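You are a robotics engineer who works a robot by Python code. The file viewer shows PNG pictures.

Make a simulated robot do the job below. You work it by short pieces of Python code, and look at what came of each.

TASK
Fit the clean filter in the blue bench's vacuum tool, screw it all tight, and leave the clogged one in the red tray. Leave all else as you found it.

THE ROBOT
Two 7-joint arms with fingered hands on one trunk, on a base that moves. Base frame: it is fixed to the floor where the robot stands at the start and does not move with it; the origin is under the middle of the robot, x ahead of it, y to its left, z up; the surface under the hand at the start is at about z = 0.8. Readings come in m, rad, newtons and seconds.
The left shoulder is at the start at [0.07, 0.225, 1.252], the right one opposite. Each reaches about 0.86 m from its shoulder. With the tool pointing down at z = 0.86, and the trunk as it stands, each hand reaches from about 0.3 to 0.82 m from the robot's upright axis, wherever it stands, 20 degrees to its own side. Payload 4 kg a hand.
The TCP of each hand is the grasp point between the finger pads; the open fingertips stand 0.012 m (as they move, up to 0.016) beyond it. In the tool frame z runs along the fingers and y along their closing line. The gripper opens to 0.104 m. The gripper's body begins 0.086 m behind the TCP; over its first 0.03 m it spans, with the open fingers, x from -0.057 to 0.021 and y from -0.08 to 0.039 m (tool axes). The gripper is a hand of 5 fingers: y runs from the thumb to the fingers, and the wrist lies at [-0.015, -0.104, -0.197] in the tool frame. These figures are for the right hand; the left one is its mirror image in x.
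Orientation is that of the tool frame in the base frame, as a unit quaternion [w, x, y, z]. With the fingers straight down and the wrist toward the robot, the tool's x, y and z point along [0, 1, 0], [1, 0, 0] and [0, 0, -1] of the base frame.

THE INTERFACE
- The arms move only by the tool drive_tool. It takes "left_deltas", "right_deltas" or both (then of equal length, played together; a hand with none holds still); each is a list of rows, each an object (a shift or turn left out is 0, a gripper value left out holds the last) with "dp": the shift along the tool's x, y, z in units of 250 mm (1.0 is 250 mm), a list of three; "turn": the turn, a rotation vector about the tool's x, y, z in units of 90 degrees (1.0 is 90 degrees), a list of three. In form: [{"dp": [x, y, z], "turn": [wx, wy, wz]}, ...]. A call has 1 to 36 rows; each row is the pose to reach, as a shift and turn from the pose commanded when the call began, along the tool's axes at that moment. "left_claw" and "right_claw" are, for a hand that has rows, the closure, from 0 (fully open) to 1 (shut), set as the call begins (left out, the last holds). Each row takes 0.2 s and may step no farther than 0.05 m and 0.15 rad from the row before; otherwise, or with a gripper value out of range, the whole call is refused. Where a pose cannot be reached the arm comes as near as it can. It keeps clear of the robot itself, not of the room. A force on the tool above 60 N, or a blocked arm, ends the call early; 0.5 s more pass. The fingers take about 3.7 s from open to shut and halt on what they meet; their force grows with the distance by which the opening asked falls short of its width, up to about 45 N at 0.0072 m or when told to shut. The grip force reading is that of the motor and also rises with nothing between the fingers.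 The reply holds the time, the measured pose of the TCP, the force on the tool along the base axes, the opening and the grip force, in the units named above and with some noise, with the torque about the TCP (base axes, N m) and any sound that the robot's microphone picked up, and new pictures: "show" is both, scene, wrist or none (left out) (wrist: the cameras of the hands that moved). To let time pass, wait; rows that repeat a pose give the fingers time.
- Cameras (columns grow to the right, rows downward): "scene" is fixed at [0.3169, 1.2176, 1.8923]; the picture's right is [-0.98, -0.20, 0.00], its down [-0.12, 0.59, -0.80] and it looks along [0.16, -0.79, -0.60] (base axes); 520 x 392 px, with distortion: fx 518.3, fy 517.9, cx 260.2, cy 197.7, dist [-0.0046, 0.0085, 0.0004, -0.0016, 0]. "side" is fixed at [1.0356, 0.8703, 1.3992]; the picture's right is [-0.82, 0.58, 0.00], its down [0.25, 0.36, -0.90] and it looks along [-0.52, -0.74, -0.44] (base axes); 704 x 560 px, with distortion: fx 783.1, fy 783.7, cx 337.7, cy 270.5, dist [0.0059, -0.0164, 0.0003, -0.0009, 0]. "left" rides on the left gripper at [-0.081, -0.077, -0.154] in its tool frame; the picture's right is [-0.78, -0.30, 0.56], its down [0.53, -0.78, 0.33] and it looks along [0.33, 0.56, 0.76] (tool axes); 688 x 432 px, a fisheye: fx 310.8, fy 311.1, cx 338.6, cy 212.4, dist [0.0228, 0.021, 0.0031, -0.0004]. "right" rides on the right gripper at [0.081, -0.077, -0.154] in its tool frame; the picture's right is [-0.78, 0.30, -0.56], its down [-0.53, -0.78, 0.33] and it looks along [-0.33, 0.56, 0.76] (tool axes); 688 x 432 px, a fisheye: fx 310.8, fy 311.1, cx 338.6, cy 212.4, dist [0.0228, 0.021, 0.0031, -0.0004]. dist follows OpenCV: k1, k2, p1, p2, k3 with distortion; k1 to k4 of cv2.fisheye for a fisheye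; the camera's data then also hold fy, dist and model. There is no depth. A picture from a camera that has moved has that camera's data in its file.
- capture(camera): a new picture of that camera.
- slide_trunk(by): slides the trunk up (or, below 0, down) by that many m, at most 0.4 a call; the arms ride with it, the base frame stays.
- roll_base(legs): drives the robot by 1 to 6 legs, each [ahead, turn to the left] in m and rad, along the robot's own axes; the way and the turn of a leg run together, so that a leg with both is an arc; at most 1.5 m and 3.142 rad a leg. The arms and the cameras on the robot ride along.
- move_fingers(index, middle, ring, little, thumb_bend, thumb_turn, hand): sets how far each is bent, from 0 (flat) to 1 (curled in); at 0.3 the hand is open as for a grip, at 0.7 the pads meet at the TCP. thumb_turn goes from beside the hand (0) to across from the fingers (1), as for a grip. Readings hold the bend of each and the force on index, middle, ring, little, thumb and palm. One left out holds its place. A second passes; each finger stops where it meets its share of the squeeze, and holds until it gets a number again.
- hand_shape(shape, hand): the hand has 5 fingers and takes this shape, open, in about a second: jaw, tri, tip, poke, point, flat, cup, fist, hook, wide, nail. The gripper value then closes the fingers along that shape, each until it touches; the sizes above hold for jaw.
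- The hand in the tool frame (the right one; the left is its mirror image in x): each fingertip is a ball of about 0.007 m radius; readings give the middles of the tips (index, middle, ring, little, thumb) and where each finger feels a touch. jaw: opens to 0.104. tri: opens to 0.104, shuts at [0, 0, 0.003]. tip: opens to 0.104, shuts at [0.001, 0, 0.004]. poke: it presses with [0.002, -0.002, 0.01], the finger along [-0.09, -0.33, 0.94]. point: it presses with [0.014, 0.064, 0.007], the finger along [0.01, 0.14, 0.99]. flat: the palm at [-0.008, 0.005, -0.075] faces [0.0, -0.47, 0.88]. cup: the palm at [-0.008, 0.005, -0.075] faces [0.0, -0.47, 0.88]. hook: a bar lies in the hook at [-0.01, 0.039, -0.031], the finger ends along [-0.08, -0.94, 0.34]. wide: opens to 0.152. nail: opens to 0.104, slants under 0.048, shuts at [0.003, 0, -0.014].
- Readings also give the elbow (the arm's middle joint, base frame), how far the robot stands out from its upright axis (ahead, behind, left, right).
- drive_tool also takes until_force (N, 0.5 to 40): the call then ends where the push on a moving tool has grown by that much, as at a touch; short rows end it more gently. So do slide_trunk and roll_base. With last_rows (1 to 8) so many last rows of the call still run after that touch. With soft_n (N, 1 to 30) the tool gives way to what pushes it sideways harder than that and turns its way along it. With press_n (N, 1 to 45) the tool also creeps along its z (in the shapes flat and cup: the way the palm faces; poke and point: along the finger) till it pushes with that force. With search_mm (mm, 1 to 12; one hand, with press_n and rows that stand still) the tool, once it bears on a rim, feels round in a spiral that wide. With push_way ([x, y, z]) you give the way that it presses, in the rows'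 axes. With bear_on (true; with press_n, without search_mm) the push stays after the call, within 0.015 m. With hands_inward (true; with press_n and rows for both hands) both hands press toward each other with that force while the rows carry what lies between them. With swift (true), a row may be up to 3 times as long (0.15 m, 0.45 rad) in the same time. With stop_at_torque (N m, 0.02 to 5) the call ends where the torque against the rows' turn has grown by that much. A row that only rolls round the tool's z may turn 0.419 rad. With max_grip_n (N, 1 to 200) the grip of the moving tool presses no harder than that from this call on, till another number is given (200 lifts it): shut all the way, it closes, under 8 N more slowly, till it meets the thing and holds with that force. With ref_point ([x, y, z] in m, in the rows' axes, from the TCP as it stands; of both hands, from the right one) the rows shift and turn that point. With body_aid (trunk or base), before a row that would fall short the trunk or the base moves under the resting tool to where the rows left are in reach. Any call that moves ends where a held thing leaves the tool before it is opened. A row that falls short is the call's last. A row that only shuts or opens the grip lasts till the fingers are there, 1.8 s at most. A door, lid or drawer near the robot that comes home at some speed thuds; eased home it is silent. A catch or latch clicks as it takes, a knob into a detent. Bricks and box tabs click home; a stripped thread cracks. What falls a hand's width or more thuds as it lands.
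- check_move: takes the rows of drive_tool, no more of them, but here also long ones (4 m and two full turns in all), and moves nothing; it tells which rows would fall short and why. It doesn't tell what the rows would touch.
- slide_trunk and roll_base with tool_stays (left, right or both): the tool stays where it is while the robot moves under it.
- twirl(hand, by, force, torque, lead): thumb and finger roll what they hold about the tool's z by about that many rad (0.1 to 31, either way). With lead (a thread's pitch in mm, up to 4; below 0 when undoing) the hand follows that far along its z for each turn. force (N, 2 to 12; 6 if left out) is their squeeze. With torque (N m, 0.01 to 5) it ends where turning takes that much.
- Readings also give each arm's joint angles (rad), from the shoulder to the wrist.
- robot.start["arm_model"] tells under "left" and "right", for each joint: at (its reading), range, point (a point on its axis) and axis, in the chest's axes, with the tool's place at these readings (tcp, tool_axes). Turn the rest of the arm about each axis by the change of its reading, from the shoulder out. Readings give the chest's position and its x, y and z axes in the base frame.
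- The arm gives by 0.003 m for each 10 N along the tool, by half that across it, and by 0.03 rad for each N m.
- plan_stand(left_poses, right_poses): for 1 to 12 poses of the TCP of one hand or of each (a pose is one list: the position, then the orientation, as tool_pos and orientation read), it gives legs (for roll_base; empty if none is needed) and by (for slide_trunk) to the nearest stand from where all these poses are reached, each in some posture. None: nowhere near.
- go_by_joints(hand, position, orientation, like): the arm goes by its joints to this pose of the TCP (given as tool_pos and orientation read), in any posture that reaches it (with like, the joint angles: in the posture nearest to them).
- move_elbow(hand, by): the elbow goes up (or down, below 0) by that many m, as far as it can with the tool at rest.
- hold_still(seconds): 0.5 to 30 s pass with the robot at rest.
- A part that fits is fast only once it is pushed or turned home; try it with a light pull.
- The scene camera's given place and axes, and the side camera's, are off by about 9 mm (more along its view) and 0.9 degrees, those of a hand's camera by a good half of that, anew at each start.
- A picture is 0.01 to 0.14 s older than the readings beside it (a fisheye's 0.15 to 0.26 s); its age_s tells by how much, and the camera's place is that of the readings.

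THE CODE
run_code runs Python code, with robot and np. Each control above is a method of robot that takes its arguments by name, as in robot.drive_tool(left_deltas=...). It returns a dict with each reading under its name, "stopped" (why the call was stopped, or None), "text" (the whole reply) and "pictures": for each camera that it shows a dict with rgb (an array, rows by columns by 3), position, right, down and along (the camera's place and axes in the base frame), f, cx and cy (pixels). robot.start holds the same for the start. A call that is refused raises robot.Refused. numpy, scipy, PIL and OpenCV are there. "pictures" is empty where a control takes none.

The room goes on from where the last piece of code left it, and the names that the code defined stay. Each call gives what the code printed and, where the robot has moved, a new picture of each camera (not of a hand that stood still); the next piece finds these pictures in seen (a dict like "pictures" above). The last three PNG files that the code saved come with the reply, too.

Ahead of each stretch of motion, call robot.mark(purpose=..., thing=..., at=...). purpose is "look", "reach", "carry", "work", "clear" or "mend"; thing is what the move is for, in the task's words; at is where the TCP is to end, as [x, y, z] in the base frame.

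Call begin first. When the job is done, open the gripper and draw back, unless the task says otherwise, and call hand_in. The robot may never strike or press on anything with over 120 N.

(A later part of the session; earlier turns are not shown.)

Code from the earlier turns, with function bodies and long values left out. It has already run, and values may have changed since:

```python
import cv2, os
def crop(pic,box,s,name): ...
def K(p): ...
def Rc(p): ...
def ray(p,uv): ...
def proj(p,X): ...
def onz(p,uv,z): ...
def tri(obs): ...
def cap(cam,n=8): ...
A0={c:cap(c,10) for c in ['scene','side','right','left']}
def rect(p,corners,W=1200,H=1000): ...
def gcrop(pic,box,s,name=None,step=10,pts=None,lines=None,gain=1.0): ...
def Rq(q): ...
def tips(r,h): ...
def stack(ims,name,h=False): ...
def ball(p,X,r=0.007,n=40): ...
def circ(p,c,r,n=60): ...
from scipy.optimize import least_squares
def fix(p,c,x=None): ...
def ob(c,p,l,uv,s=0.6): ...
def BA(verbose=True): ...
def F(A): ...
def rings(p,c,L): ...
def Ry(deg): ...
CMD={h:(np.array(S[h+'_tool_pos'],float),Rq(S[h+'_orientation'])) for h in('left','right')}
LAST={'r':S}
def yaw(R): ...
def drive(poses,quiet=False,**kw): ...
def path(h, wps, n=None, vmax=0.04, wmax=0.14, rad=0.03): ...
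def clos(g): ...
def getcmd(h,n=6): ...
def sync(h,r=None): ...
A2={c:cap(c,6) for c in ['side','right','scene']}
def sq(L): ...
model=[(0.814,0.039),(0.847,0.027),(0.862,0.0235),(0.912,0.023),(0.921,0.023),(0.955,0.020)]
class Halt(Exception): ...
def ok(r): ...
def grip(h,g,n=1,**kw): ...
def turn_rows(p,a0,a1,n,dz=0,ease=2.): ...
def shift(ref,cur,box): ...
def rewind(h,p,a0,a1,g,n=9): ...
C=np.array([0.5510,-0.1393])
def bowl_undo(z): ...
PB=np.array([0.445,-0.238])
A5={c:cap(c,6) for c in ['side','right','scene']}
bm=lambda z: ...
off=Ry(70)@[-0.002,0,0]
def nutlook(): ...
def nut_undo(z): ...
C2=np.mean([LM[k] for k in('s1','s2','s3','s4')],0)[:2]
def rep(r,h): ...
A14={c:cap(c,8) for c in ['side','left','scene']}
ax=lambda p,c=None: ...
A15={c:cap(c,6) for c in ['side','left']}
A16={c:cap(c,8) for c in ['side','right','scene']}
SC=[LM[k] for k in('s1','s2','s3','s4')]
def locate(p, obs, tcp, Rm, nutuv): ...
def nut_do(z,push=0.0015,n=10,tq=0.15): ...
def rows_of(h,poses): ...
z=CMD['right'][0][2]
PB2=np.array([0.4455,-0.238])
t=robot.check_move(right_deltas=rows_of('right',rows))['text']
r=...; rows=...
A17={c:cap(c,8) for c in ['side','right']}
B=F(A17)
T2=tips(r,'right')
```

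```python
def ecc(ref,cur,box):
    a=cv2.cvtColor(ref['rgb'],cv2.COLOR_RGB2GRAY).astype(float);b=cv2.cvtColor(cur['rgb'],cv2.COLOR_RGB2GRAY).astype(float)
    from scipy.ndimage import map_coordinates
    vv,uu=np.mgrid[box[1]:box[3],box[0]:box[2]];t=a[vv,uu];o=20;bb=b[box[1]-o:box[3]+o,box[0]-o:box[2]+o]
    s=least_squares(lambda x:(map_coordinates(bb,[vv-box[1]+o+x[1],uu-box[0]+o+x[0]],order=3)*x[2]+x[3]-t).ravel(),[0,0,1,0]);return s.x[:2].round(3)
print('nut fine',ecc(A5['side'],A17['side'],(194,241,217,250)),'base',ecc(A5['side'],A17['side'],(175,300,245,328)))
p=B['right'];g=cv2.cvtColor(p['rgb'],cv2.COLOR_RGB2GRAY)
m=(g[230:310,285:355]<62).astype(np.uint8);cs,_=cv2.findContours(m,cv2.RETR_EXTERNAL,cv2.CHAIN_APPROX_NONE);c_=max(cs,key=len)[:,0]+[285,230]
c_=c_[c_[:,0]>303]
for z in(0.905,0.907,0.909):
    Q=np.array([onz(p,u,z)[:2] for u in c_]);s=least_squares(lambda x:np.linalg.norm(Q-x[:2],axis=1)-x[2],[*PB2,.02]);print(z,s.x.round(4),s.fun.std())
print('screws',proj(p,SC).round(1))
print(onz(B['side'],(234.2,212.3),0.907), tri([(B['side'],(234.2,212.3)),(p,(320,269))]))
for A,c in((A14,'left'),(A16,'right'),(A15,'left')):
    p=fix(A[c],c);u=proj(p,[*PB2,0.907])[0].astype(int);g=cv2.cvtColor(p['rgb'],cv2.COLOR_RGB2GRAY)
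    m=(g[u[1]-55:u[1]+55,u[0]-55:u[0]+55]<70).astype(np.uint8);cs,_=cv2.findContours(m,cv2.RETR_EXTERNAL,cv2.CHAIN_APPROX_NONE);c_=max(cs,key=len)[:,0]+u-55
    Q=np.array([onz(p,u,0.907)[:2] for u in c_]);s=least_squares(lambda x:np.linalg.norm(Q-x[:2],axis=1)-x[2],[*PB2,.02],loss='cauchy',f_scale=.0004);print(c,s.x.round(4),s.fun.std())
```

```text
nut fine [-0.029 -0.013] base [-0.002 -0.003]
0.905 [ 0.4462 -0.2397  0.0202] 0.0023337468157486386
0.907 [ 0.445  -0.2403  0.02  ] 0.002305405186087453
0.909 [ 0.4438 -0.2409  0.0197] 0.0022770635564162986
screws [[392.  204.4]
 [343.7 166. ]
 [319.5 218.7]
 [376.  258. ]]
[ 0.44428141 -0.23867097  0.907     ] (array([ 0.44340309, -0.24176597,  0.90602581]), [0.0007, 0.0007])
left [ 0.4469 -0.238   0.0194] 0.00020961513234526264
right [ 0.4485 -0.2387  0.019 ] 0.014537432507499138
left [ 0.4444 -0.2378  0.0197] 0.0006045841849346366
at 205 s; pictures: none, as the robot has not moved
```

```python
PB3=np.array([0.4452,-0.2388])
rows=path('right',[(np.r_[PB3,0.880]+off*0.8,Ry(70)),(np.r_[PB3,0.8722]+off*0.3,Ry(70))],n=6,vmax=0.02)
r=ok(drive({'right':rows},right_claw=clos(0.054)))
r=ok(grip('right',0,2,max_grip_n=15));ff=r['right_finger forces']
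if min(ff[0],ff[1],ff[4])<2: raise Halt('uneven')
g=cap('right',4);print('in hand vs before',shift(A5['right'],g,(335,205,410,285)),shift(A5['right'],g,(262,245,305,315)))
robot.mark(purpose='carry',thing='bowl of the vacuum tool',at=[*C,0.923])
rows=path('right',[([*PB3,1.0],Ry(88)),([*C,1.022],Ry(126)),([*C,0.996],Ry(130))],vmax=0.022,rad=0.035)
rows+=[([*C,0.993],Ry(130))]*2
t=robot.check_move(right_deltas=rows_of('right',rows))['text'];print(len(rows),t[:150].split('\n')[0])
if not t.startswith('every row'): raise Halt(t)
r=ok(drive({'right':rows}))
A18={c:cap(c,8) for c in ['side','right','scene']};B=F(A18);zt=r['right_tool_pos'][2]
gcrop(B['side'],(170,160,240,300),8,'a.png',10,None,rings(B['side'],C2,bm(zt)+[(0.855,0.018),(0.906,0.013)]),1.3)
gcrop(B['right'],(180,190,420,350),5,'b.png',20,proj(B['right'],SC),rings(B['right'],C2,bm(zt)+[(0.847,0.027)]),1.3)
gcrop(B['scene'],(255,130,300,200),14,'c.png',10,None,rings(B['scene'],C2,bm(zt)+[(0.847,0.027)]),1.3)
```

```text
t 206.9 right pos [0.4466, -0.2387, 0.8725] yaw 70.0 z [ 0.  0. -1.] F [-0.1, -0.3, -0.4] T [0.01, -0.02, 0.01] gap 0.0538 g 0.0 [0.1, 0.0, 0.1, 0.0, 0.0, 0.1]
t 208.6 right pos [0.4454, -0.238, 0.8727] yaw 70.0 z [ 0.002 -0.    -1.   ] F [0.5, 0.1, 0.1] T [0.02, 0.03, -0.02] gap 0.0382 g 14.8 [7.0, 6.4, 0.0, 0.0, 14.1, 0.0]
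   > right_touch: [[0.0066, 0.0218, 0.0036], [-0.0077, 0.0215, 0.0042], -, -, [-0.0004, -0.0228, 0.0035]]
in hand vs before (-1.1, 0.2, 0.97) (-2.6, -0.8, 0.96)
18 every row is in reach
t 212.3 right pos [0.5525, -0.1391, 0.9935] yaw 129.8 z [-0.004 -0.001 -1.   ] F [-0.7, 0.4, -1.1] T [0.01, 0.01, -0.03] gap 0.0381 g 15.3 [6.6, 6.4, 0.0, 0.0, 14.0, 0.0]
   > right_touch: [[0.0063, 0.0225, 0.0044], [-0.0084, 0.0204, 0.0046], -, -, [0.0001, -0.0238, 0.0034]]
at 212 s; pictures: scene, right, side, a.png, b.png, c.png
```

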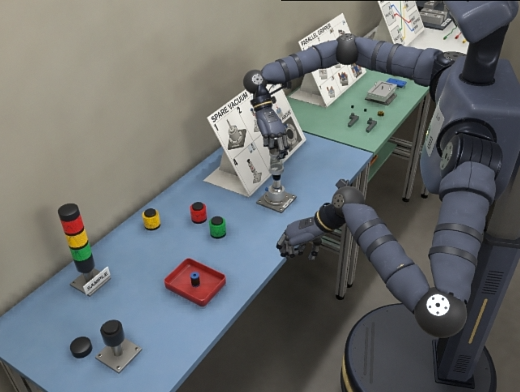

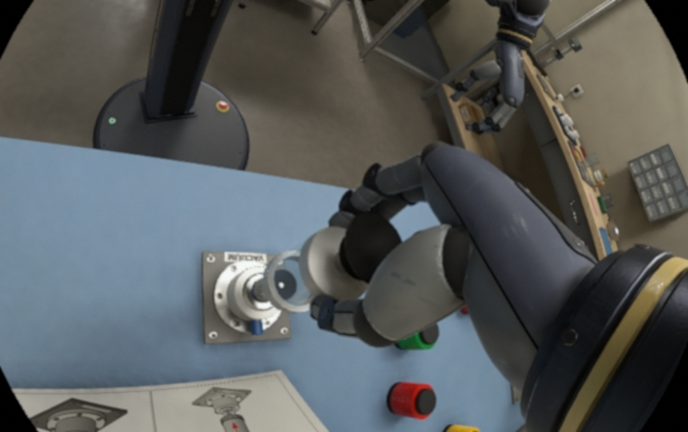

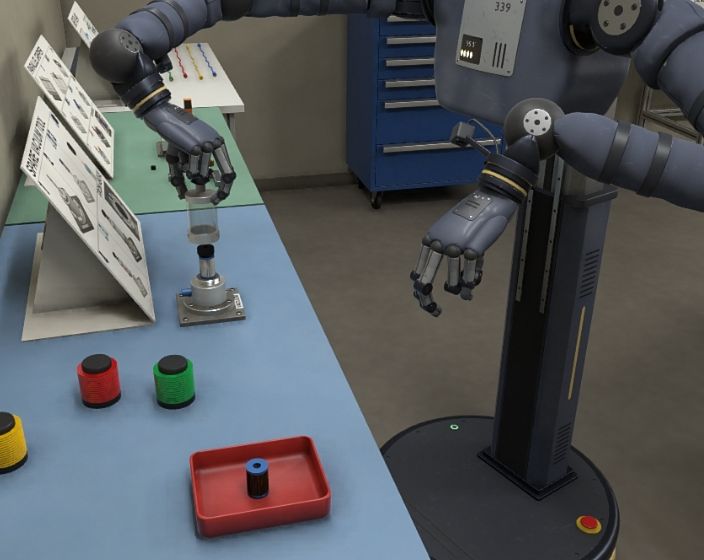

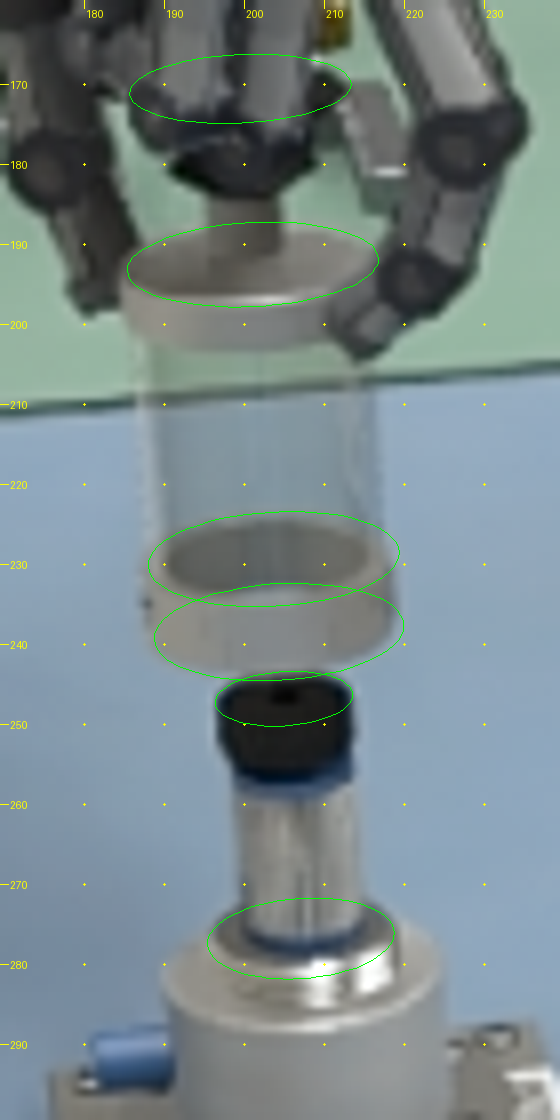

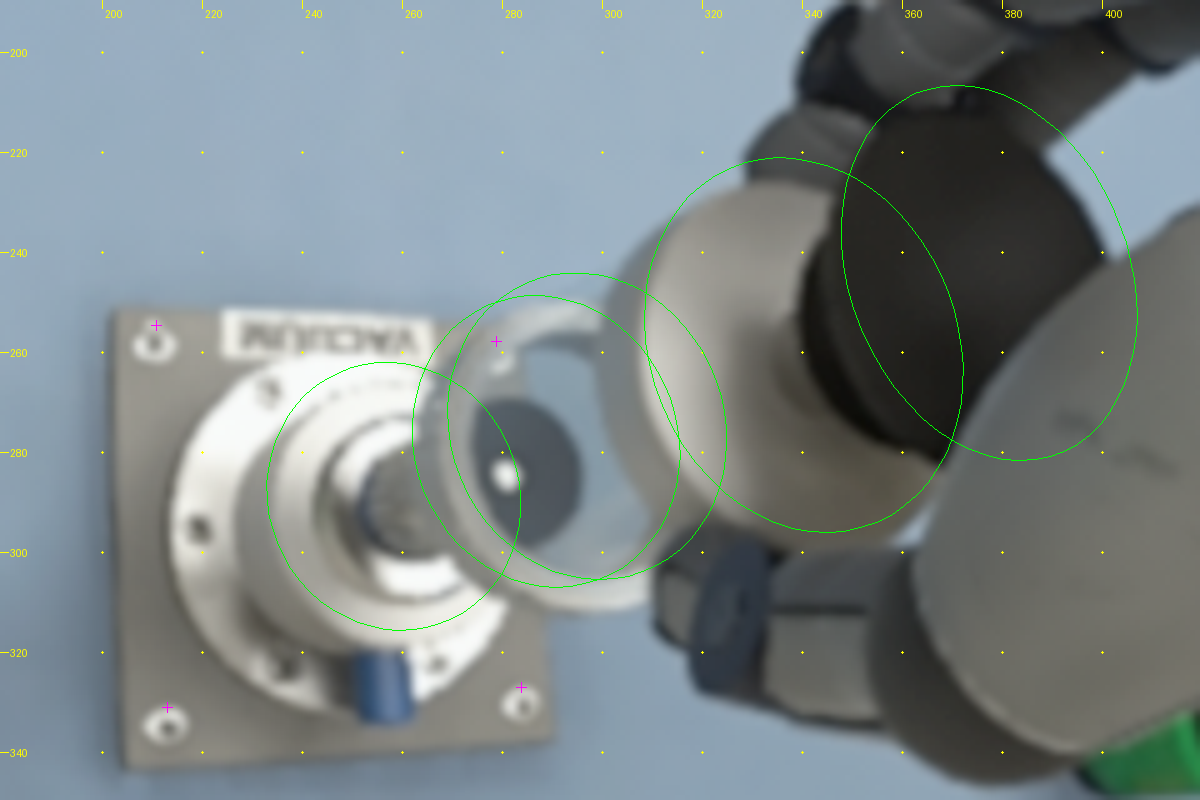

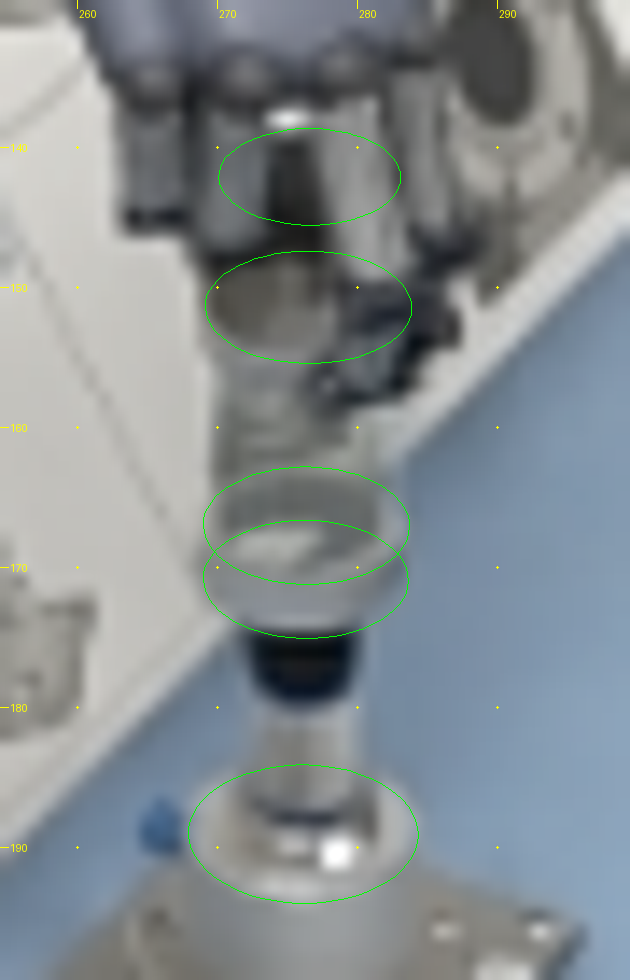

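```python
CB=C+np.array([-0.0007,0.0006])
zs=list(np.arange(0.989,0.934,-0.005))+list(np.arange(0.9345,0.9185,-0.002))
r=drive({'right':[([*CB,z],Ry(130)) for z in zs]},until_force=3)
print(CMD['right'][0])
def bowllook():
    A={c:cap(c,5) for c in ['side','right']};B=F(A);s=A['side']
    print('shift',shift(A2['side'],s,(192,238,218,252)),shift(A2['side'],s,(190,277,224,286)))
    stack([gcrop(B['side'],(170,200,240,310),8,None,10,None,rings(B['side'],C2,model[1:]),1.3),gcrop(A2['side'],(170,200,240,310),8,None,10,None,rings(B['side'],C2,model[1:]),1.3)],'a.png',True);return A
A19=bowllook()
```

```text
t 216.3 right pos [0.551, -0.1399, 0.9262] yaw 129.7 z [-0.003  0.001 -1.   ] F [2.0, -0.2, -1.2] T [0.0, 0.01, -0.02] gap 0.0381 g 14.9 [7.8, 7.4, 0.1, 0.1, 15.1, 0.1]
   > right_touch: [[0.007, 0.0214, 0.0033], [-0.0071, 0.0205, 0.0038], -, -, [0.0005, -0.0237, 0.0037]]
   > stopped in row 17 (right hand): the force on the tool changed by as much as was asked; the commanded pose now lies on the row's line, as far along as the tool got
[ 0.55026671 -0.13911151  0.92709145]
shift (-0.3, -2.0, 0.8) (-2.6, -3.4, 0.47)
at 216 s; pictures: scene, right, side, a.png
```

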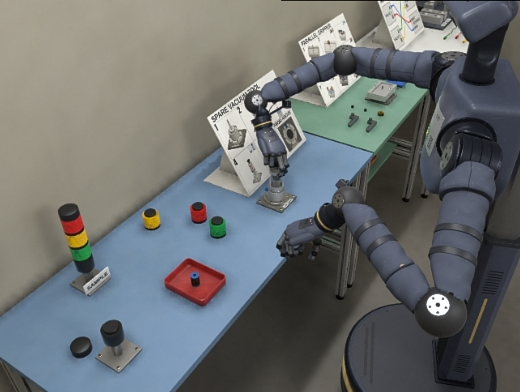

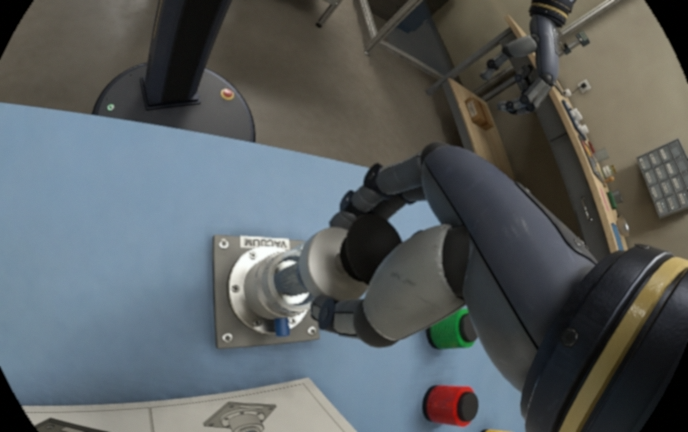

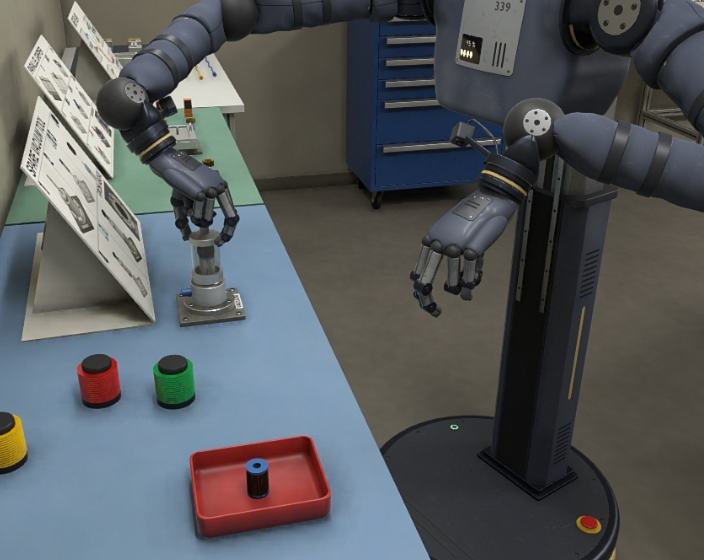

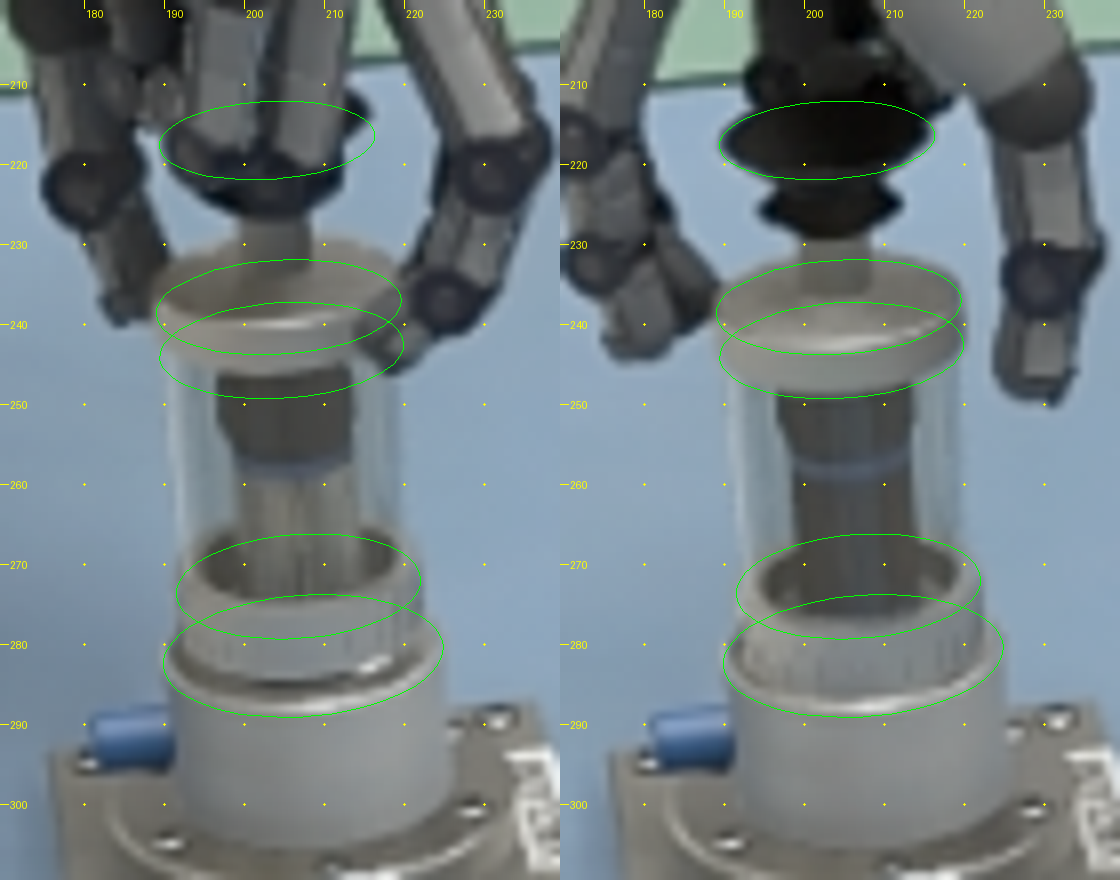

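```python
robot.mark(purpose='work',thing='bowl of the vacuum tool (screw tight)',at=[*C,0.921])
rows=[([*C,0.9245],Ry(130))]+turn_rows([*C,0.9242],130,-50,12,dz=-0.001);rows+=rows[-1:]
r=drive({'right':rows},stop_at_torque=0.25)
A19=bowllook()
```

```text
t 219.7 right pos [0.5503, -0.1394, 0.9246] yaw -50.0 z [ 0.006  0.    -1.   ] F [-0.1, -0.3, 3.7] T [-0.01, 0.0, 0.08] gap 0.0388 g 15.3 [8.6, 7.6, 0.1, 0.0, 15.1, 0.0]
   > right_touch: [[0.0069, 0.0222, 0.0044], [-0.007, 0.0215, 0.004], -, -, [0.0003, -0.0234, 0.0027]]
shift (-0.2, -1.8, 0.95) (-2.4, -3.1, 0.54)
at 220 s; pictures: scene, right, side, a.png
```

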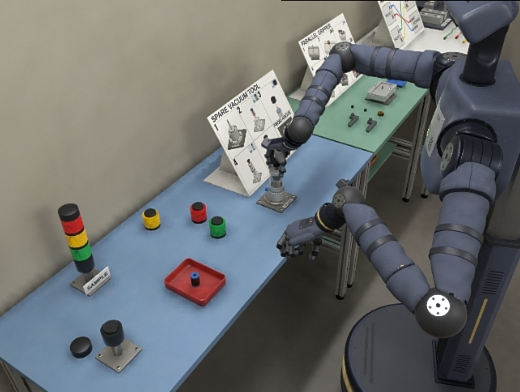

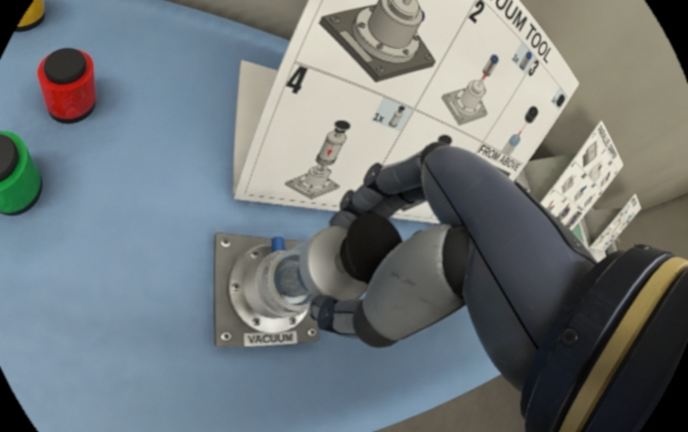

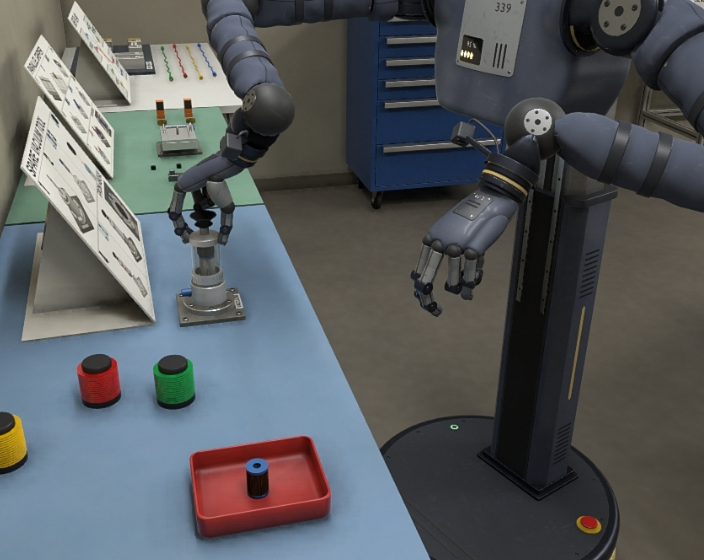

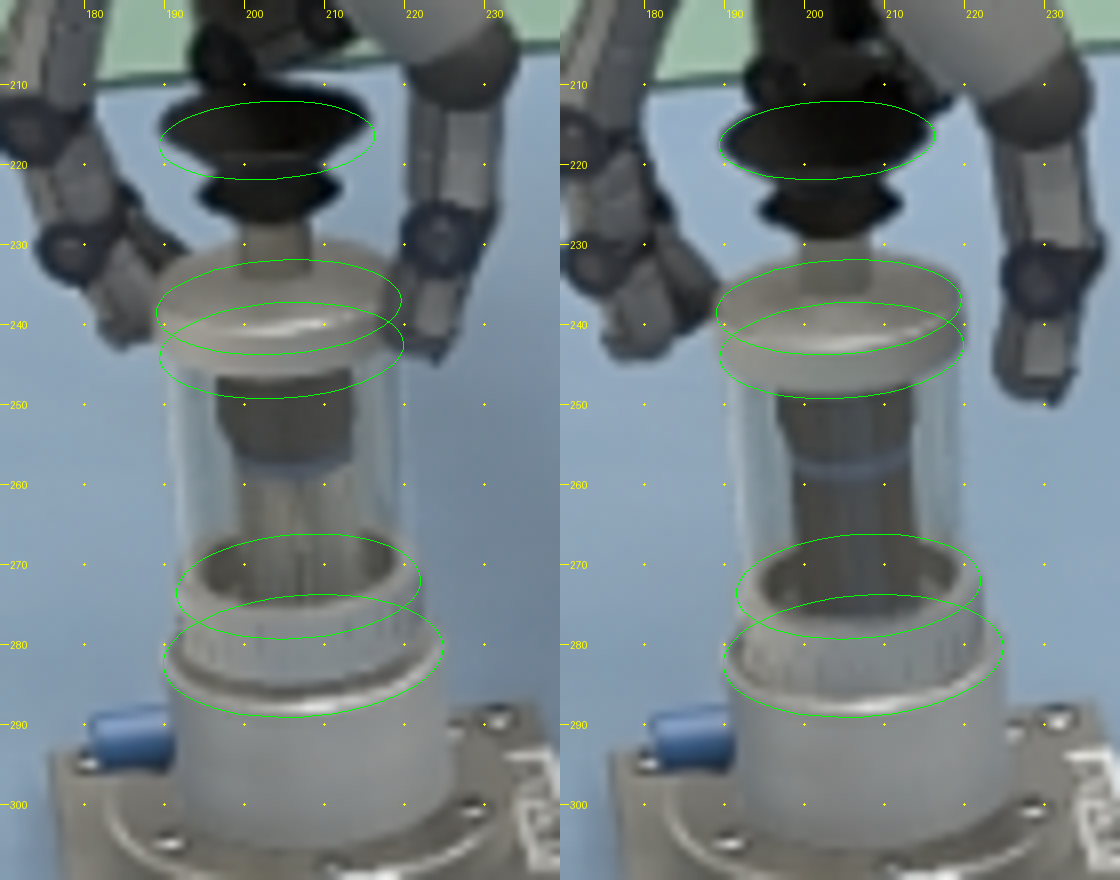

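```python
zb=0.9232
for i in range(2):
    rewind('right',[*C,zb],-50,145,0.058,n=10)
    ok(grip('right',0,1,max_grip_n=15))
    rows=turn_rows([*C,zb-0.0003],145,-50,10,dz=-0.0011);rows+=rows[-1:]
    r=drive({'right':rows},stop_at_torque=0.25);zb-=0.0011
    A19=bowllook()
    if r['stopped']: break
```

```text
t 224.3 right pos [0.5518, -0.1385, 0.9227] yaw 145.0 z [-0.004  0.007 -1.   ] F [1.3, 1.5, 0.3] T [-0.05, 0.04, -0.01] gap 0.0578 g 0.0 [0.0, 0.1, 1.8, 0.0, 0.1, 0.1]
   > right_touch: [-, -, [-0.0194, -0.0014, -0.0375], -, -]
t 225.8 right pos [0.5522, -0.1389, 0.9225] yaw 144.9 z [-0.003  0.001 -1.   ] F [0.8, 0.9, -0.5] T [0.02, 0.01, -0.03] gap 0.0397 g 10.8 [7.1, 6.9, 0.0, 0.0, 13.7, 0.0]
   > right_touch: [[0.0073, 0.0222, 0.0043], [-0.0083, 0.0222, 0.0039], -, -, [-0.0001, -0.0227, 0.0025]]
t 228.9 right pos [0.5511, -0.1387, 0.9224] yaw -49.8 z [ 0.005  0.004 -1.   ] F [0.1, 0.3, 0.6] T [-0.03, 0.02, 0.03] gap 0.0387 g 14.4 [5.6, 5.8, 0.0, 0.1, 10.5, 0.0]
   > right_touch: [[0.0069, 0.0226, 0.0036], [-0.0085, 0.0206, 0.0042], -, -, [0.0007, -0.0231, 0.0033]]
shift (-0.1, -1.1, 0.96) (0.2, -0.4, 0.59)
t 232.9 right pos [0.5509, -0.1371, 0.9238] yaw 145.0 z [-0.005  0.006 -1.   ] F [1.5, 1.2, 0.4] T [-0.01, 0.01, 0.0] gap 0.0581 g 0.1 [0.0, 0.0, 1.8, 0.0, 0.1, 0.1]
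   > right_touch: [-, -, [-0.0204, -0.0001, -0.0362], -, -]
t 234.4 right pos [0.5506, -0.1373, 0.9236] yaw 145.1 z [ 0.003 -0.001 -1.   ] F [0.6, 1.7, 0.7] T [0.02, 0.02, -0.01] gap 0.0403 g 14.9 [6.6, 6.3, 0.0, 0.0, 13.8, 0.0]
   > right_touch: [[0.0066, 0.021, 0.0043], [-0.0076, 0.0226, 0.0041], -, -, [-0.0001, -0.0229, 0.0033]]
t 237.3 right pos [0.5508, -0.1379, 0.9216] yaw -49.9 z [ 0.008 -0.004 -1.   ] F [1.5, -1.4, 2.2] T [-0.01, -0.04, 0.02] gap 0.0386 g 14.9 [7.9, 8.0, 0.0, 0.0, 13.6, 0.0]
   > right_touch: [[0.0076, 0.0225, 0.0043], [-0.0071, 0.0222, 0.004], -, -, [-0.0004, -0.0227, 0.0029]]
shift (0.0, -0.5, 0.97) (0.0, -0.2, 0.85)
at 237 s; pictures: scene, right, side, a.png
```

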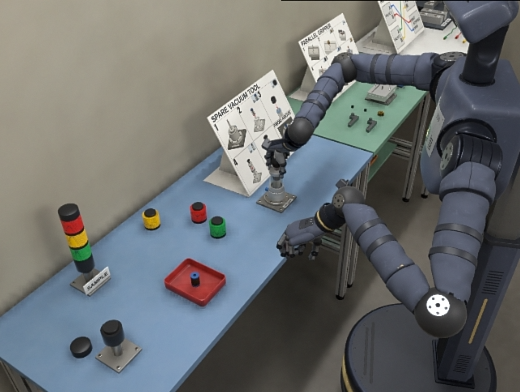

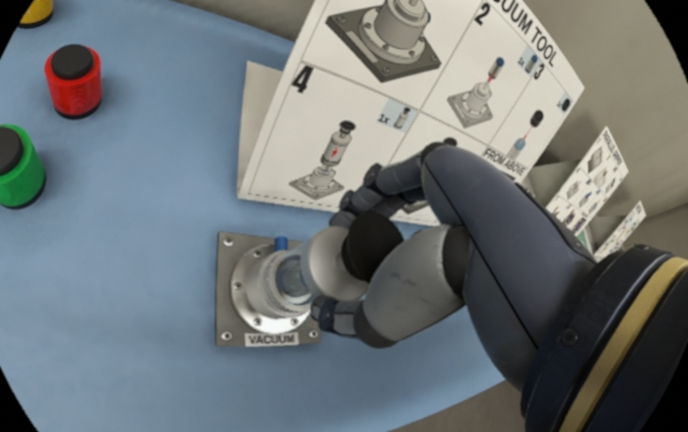

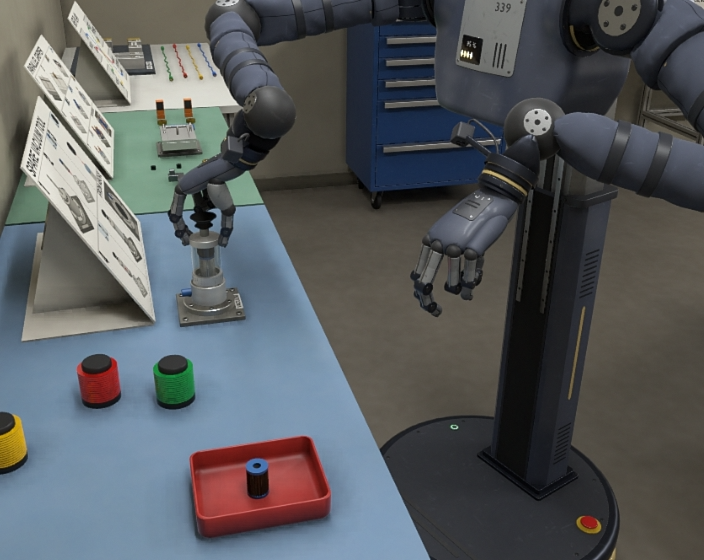

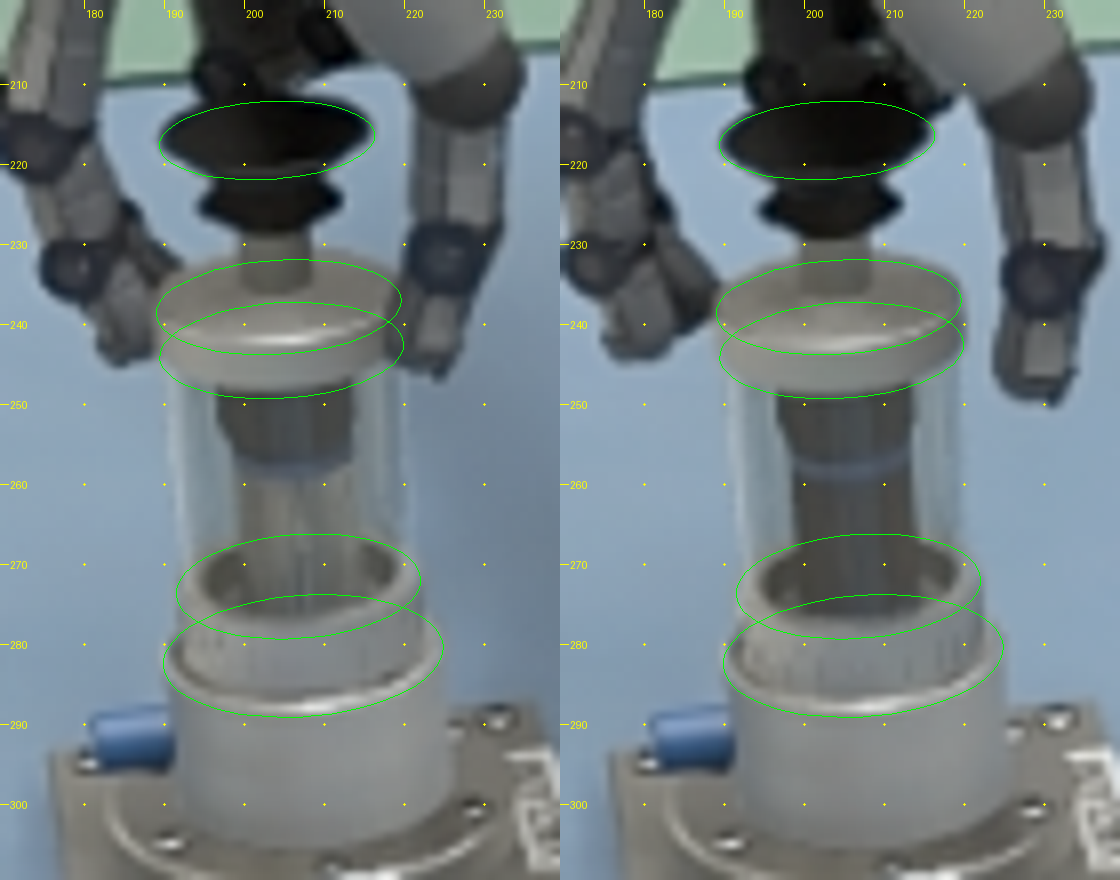

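```python
zb=0.9203
rewind('right',[*C,zb],-50,150,0.058,n=10)
ok(grip('right',0,2,max_grip_n=27))
angs=[142,124,102,80,58,38,22,10]+list(range(2,-75,-6))
rows=[([*C,zb-0.001*min(1,(150-a)/160)],Ry(a)) for a in angs]
t=robot.check_move(right_deltas=rows_of('right',rows))['text'];print(t[:60])
if not t.startswith('every row'): raise Halt(t)
r=drive({'right':rows},stop_at_torque=0.4);print(r['right_fingertips'],yaw(CMD['right'][1]))
A19=bowllook();print(ecc(A2['side'],A19['side'],(192,221,215,232)),ecc(A2['side'],A19['side'],(194,243,216,252)))
```

```text
t 241.3 right pos [0.5514, -0.1382, 0.9204] yaw 150.3 z [-0.006  0.003 -1.   ] F [-0.1, -0.1, -0.5] T [-0.03, 0.01, -0.02] gap 0.0574 g 0.0 [0.0, 0.1, 1.1, 0.1, 0.0, 0.1]
   > right_touch: [-, -, [-0.0196, -0.0008, -0.0374], -, -]
t 243.0 right pos [0.5516, -0.1387, 0.9205] yaw 150.2 z [-0.003 -0.002 -1.   ] F [-0.3, 0.7, -0.4] T [0.02, -0.03, 0.03] gap 0.0361 g 19.0 [9.3, 10.1, 0.0, 0.0, 18.6, 0.0]
   > right_touch: [[0.0069, 0.0222, 0.0046], [-0.008, 0.0216, 0.004], -, -, [0.0009, -0.0226, 0.0029]]
every row is in reach
right fingertips at the last pose, as 
t 246.8 right pos [0.5522, -0.137, 0.9193] yaw -9.1 z [-0.001  0.002 -1.   ] F [0.0, 2.1, 0.8] T [-0.03, 0.01, 0.4] gap 0.0333 g 26.5 [14.9, 11.7, 0.1, 0.0, 24.5, 0.0]
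   > right_touch: [[0.0082, 0.0206, 0.0046], [-0.007, 0.0231, 0.0039], -, -, [-0.0026, -0.0233, 0.0027]]
   > stopped in row 12 (right hand): the torque grew by the amount asked; the commanded pose is now the measured one
[[0.01, 0.0257, 0.0043], [-0.0081, 0.0268, 0.003], [-0.025, -0.0042, -0.066], [-0.0368, -0.0061, -0.0703], [-0.0027, -0.0288, 0.0028]] -9.722316560763842
shift (0.6, 0.0, 0.7) (-0.1, -0.4, 0.84)
[0.042 0.012] [0.403 0.095]
at 247 s; pictures: scene, right, side, a.png
```

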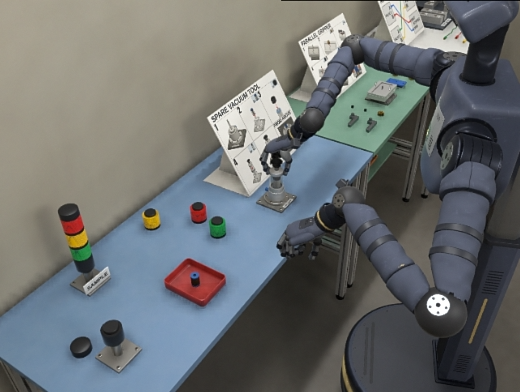

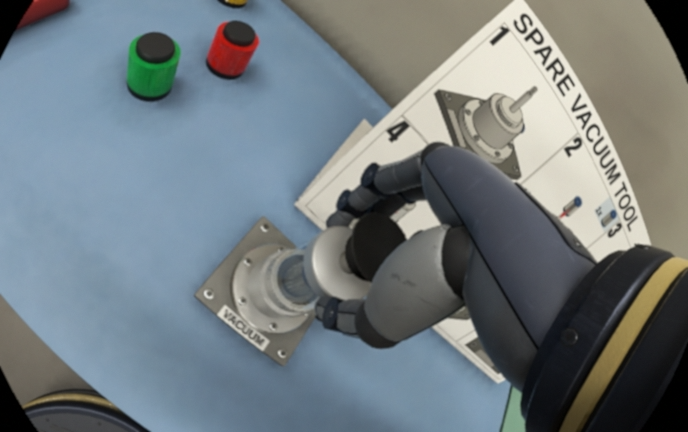

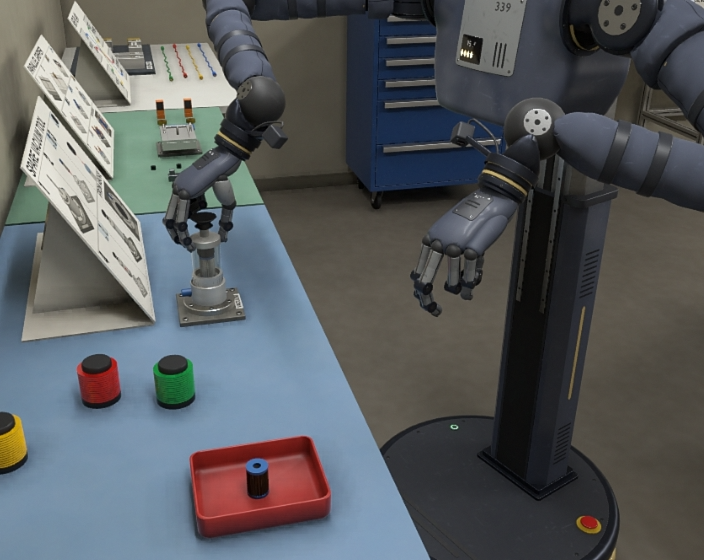

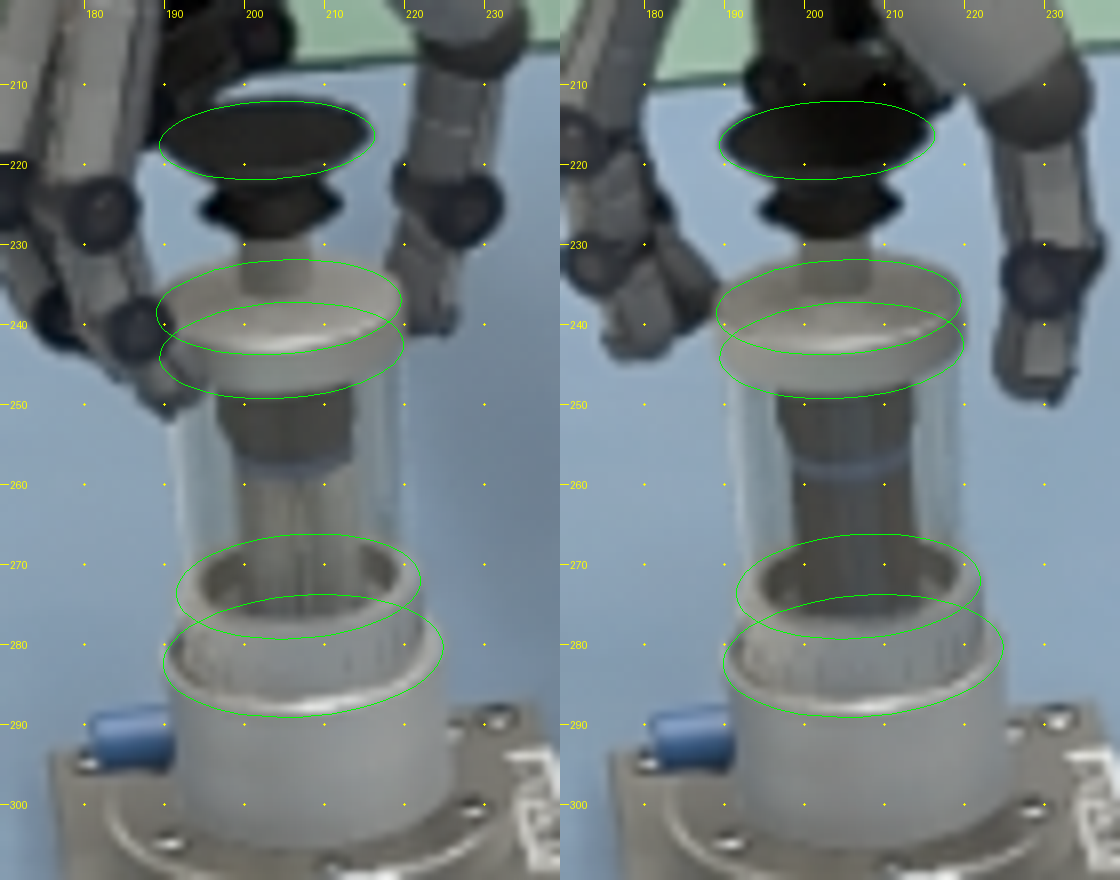

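```python
p0=np.array([0.5516,-0.1380,0.9192])
rows=[(p0,Ry(a)) for a in(-12.5,-15.5,-18.5,-21.5,-24.5,-24.5,-24.5)]
r=drive({'right':rows},stop_at_torque=0.28,max_grip_n=32);print(r['right_fingertips'],yaw(CMD['right'][1]))
A19=bowllook();print(ecc(A2['side'],A19['side'],(192,221,215,232)))
```

```text
t 248.0 right pos [0.5511, -0.1367, 0.9202] yaw -12.7 z [ 0.003  0.002 -1.   ] F [0.7, 2.8, 0.8] T [0.01, 0.01, 0.69] gap 0.0322 g 32.3 [18.3, 15.0, 0.0, 0.0, 30.3, 0.0]
   > right_touch: [[0.0077, 0.0213, 0.0032], [-0.0057, 0.0224, 0.0045], -, -, [-0.0032, -0.023, 0.0032]]
   > stopped in row 3 (right hand): the torque grew by the amount asked; the commanded pose is now the measured one
[[0.0094, 0.0241, 0.0043], [-0.0081, 0.0268, 0.003], [-0.025, -0.0042, -0.066], [-0.0368, -0.0061, -0.0703], [-0.0032, -0.0274, 0.0035]] -14.001773706289626
shift (0.5, 0.0, 0.76) (-0.1, -0.4, 0.82)
[0.074 0.001]
at 248 s; pictures: scene, right, side, a.png
```

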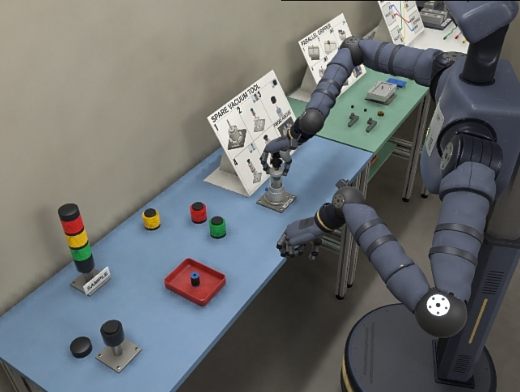

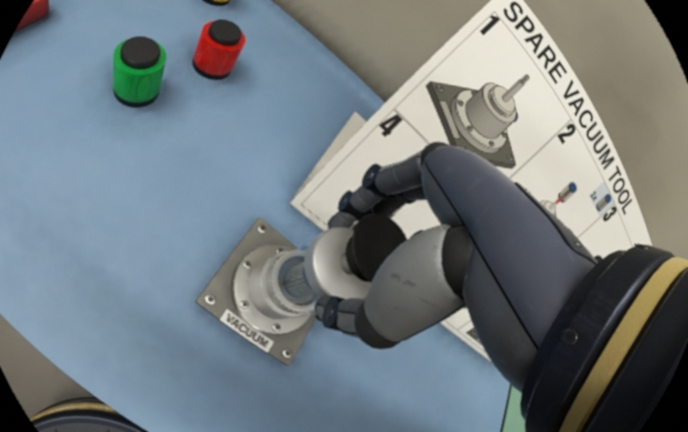

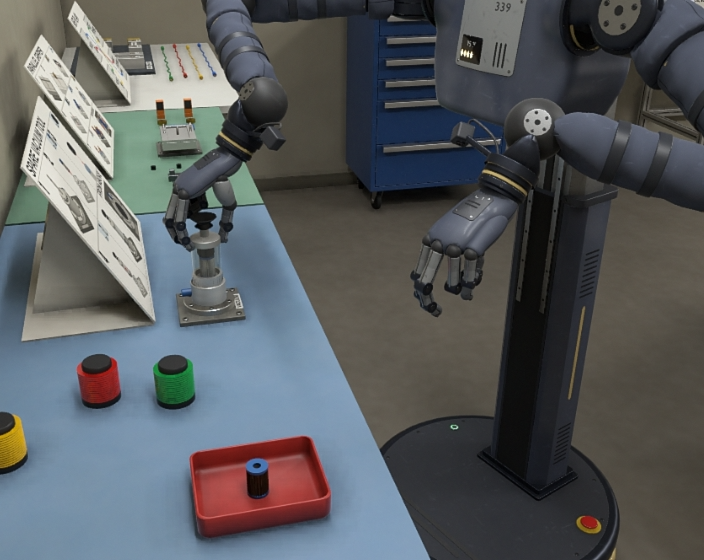

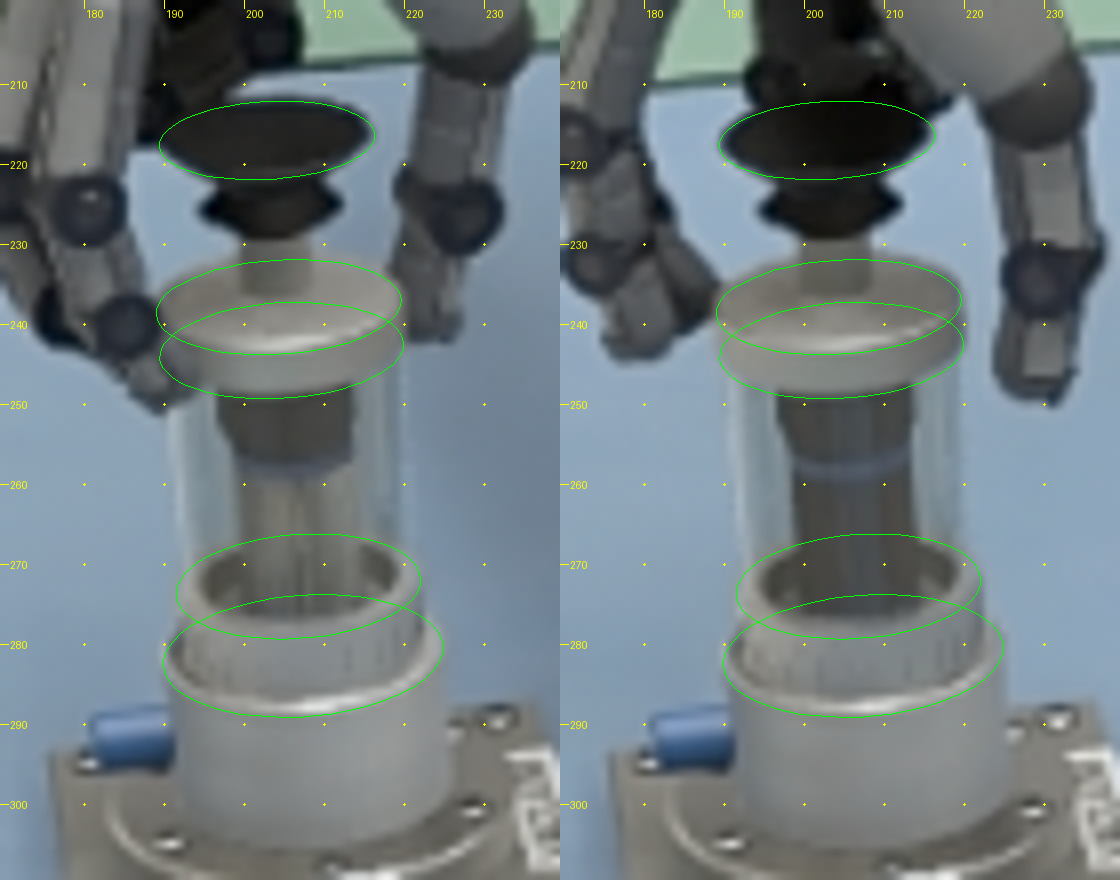

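```python
E=np.array([0.43,-0.27,0.99])
robot.mark(purpose='clear',thing='vacuum tool',at=list(E))
r=ok(grip('right',0.060))
o2=Ry(-13)@[-0.002,0,0]
rr=path('right',[(np.r_[C,1.0]+o2,Ry(-13)),(E,Ry(-13))],vmax=0.022,rad=0.025)
t=robot.check_move(right_deltas=rows_of('right',rr))['text'];print(t[:60])
if not t.startswith('every row'): raise Halt(t)
r=ok(drive({'right':rr,'left':[CMD['left']]*len(rr)},right_claw=0,left_claw=0))
AE={c:cap(c,8) for c in ['side','scene','right']}
print('bowl vs start',ecc(A0['side'],AE['side'],(203,221,222,250)),ecc(A2['side'],AE['side'],(192,221,215,232)))
for nm,bx in dict(tray=(185,490,240,540),green=(148,350,200,412),red=(72,350,125,412),board=(18,290,160,345)).items(): print(nm,shift(A0['side'],AE['side'],bx))
stack([gcrop(A['side'],(165,195,255,335),7,None,None,None,None,1.2) for A in(A0,AE)],'a.png',True)
stack([gcrop(A['scene'],(40,60,330,385),2.5,None,None) for A in(A0,AE)],'b.png',True)
```

```text
t 249.5 right pos [0.5504, -0.1373, 0.921] yaw -14.0 z [ 0.006  0.002 -1.   ] F [-2.5, -1.2, 2.7] T [-0.01, -0.06, -0.01] gap 0.0607 g 0.0 [0.1, 0.0, 3.7, 0.1, 0.0, 0.0]
   > right_touch: [-, -, [-0.0205, -0.0021, -0.0369], -, -]
every row is in reach
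right fingertips at the last pose, as 
t 252.7 right pos [0.4301, -0.2692, 0.9887] yaw -13.4 z [ 0.003  0.002 -1.   ] F [0.0, -0.7, -0.5] T [0.0, -0.01, -0.02] gap 0.1022 g 0.0 [0.0, 0.1, 0.0, 0.1, 0.0, 0.1]
t 252.7 left pos [0.4203, 0.2593, 0.9505] yaw -0.2 z [ 0.  0. -1.] F [-0.2, -0.8, -0.4] T [-0.04, -0.02, -0.02] gap 0.0958 g 0.0 [0.0, 0.0, 0.1, 0.0, 0.0, 0.0]
bowl vs start [ 0.168 -0.096] [0.053 0.067]
tray (0.0, 0.0, 1.0)
green (0.0, 0.0, 1.0)
red (0.0, 0.0, 1.0)
board (0.0, 0.0, 1.0)
at 254 s; pictures: scene, right, left, side, a.png, b.png
```

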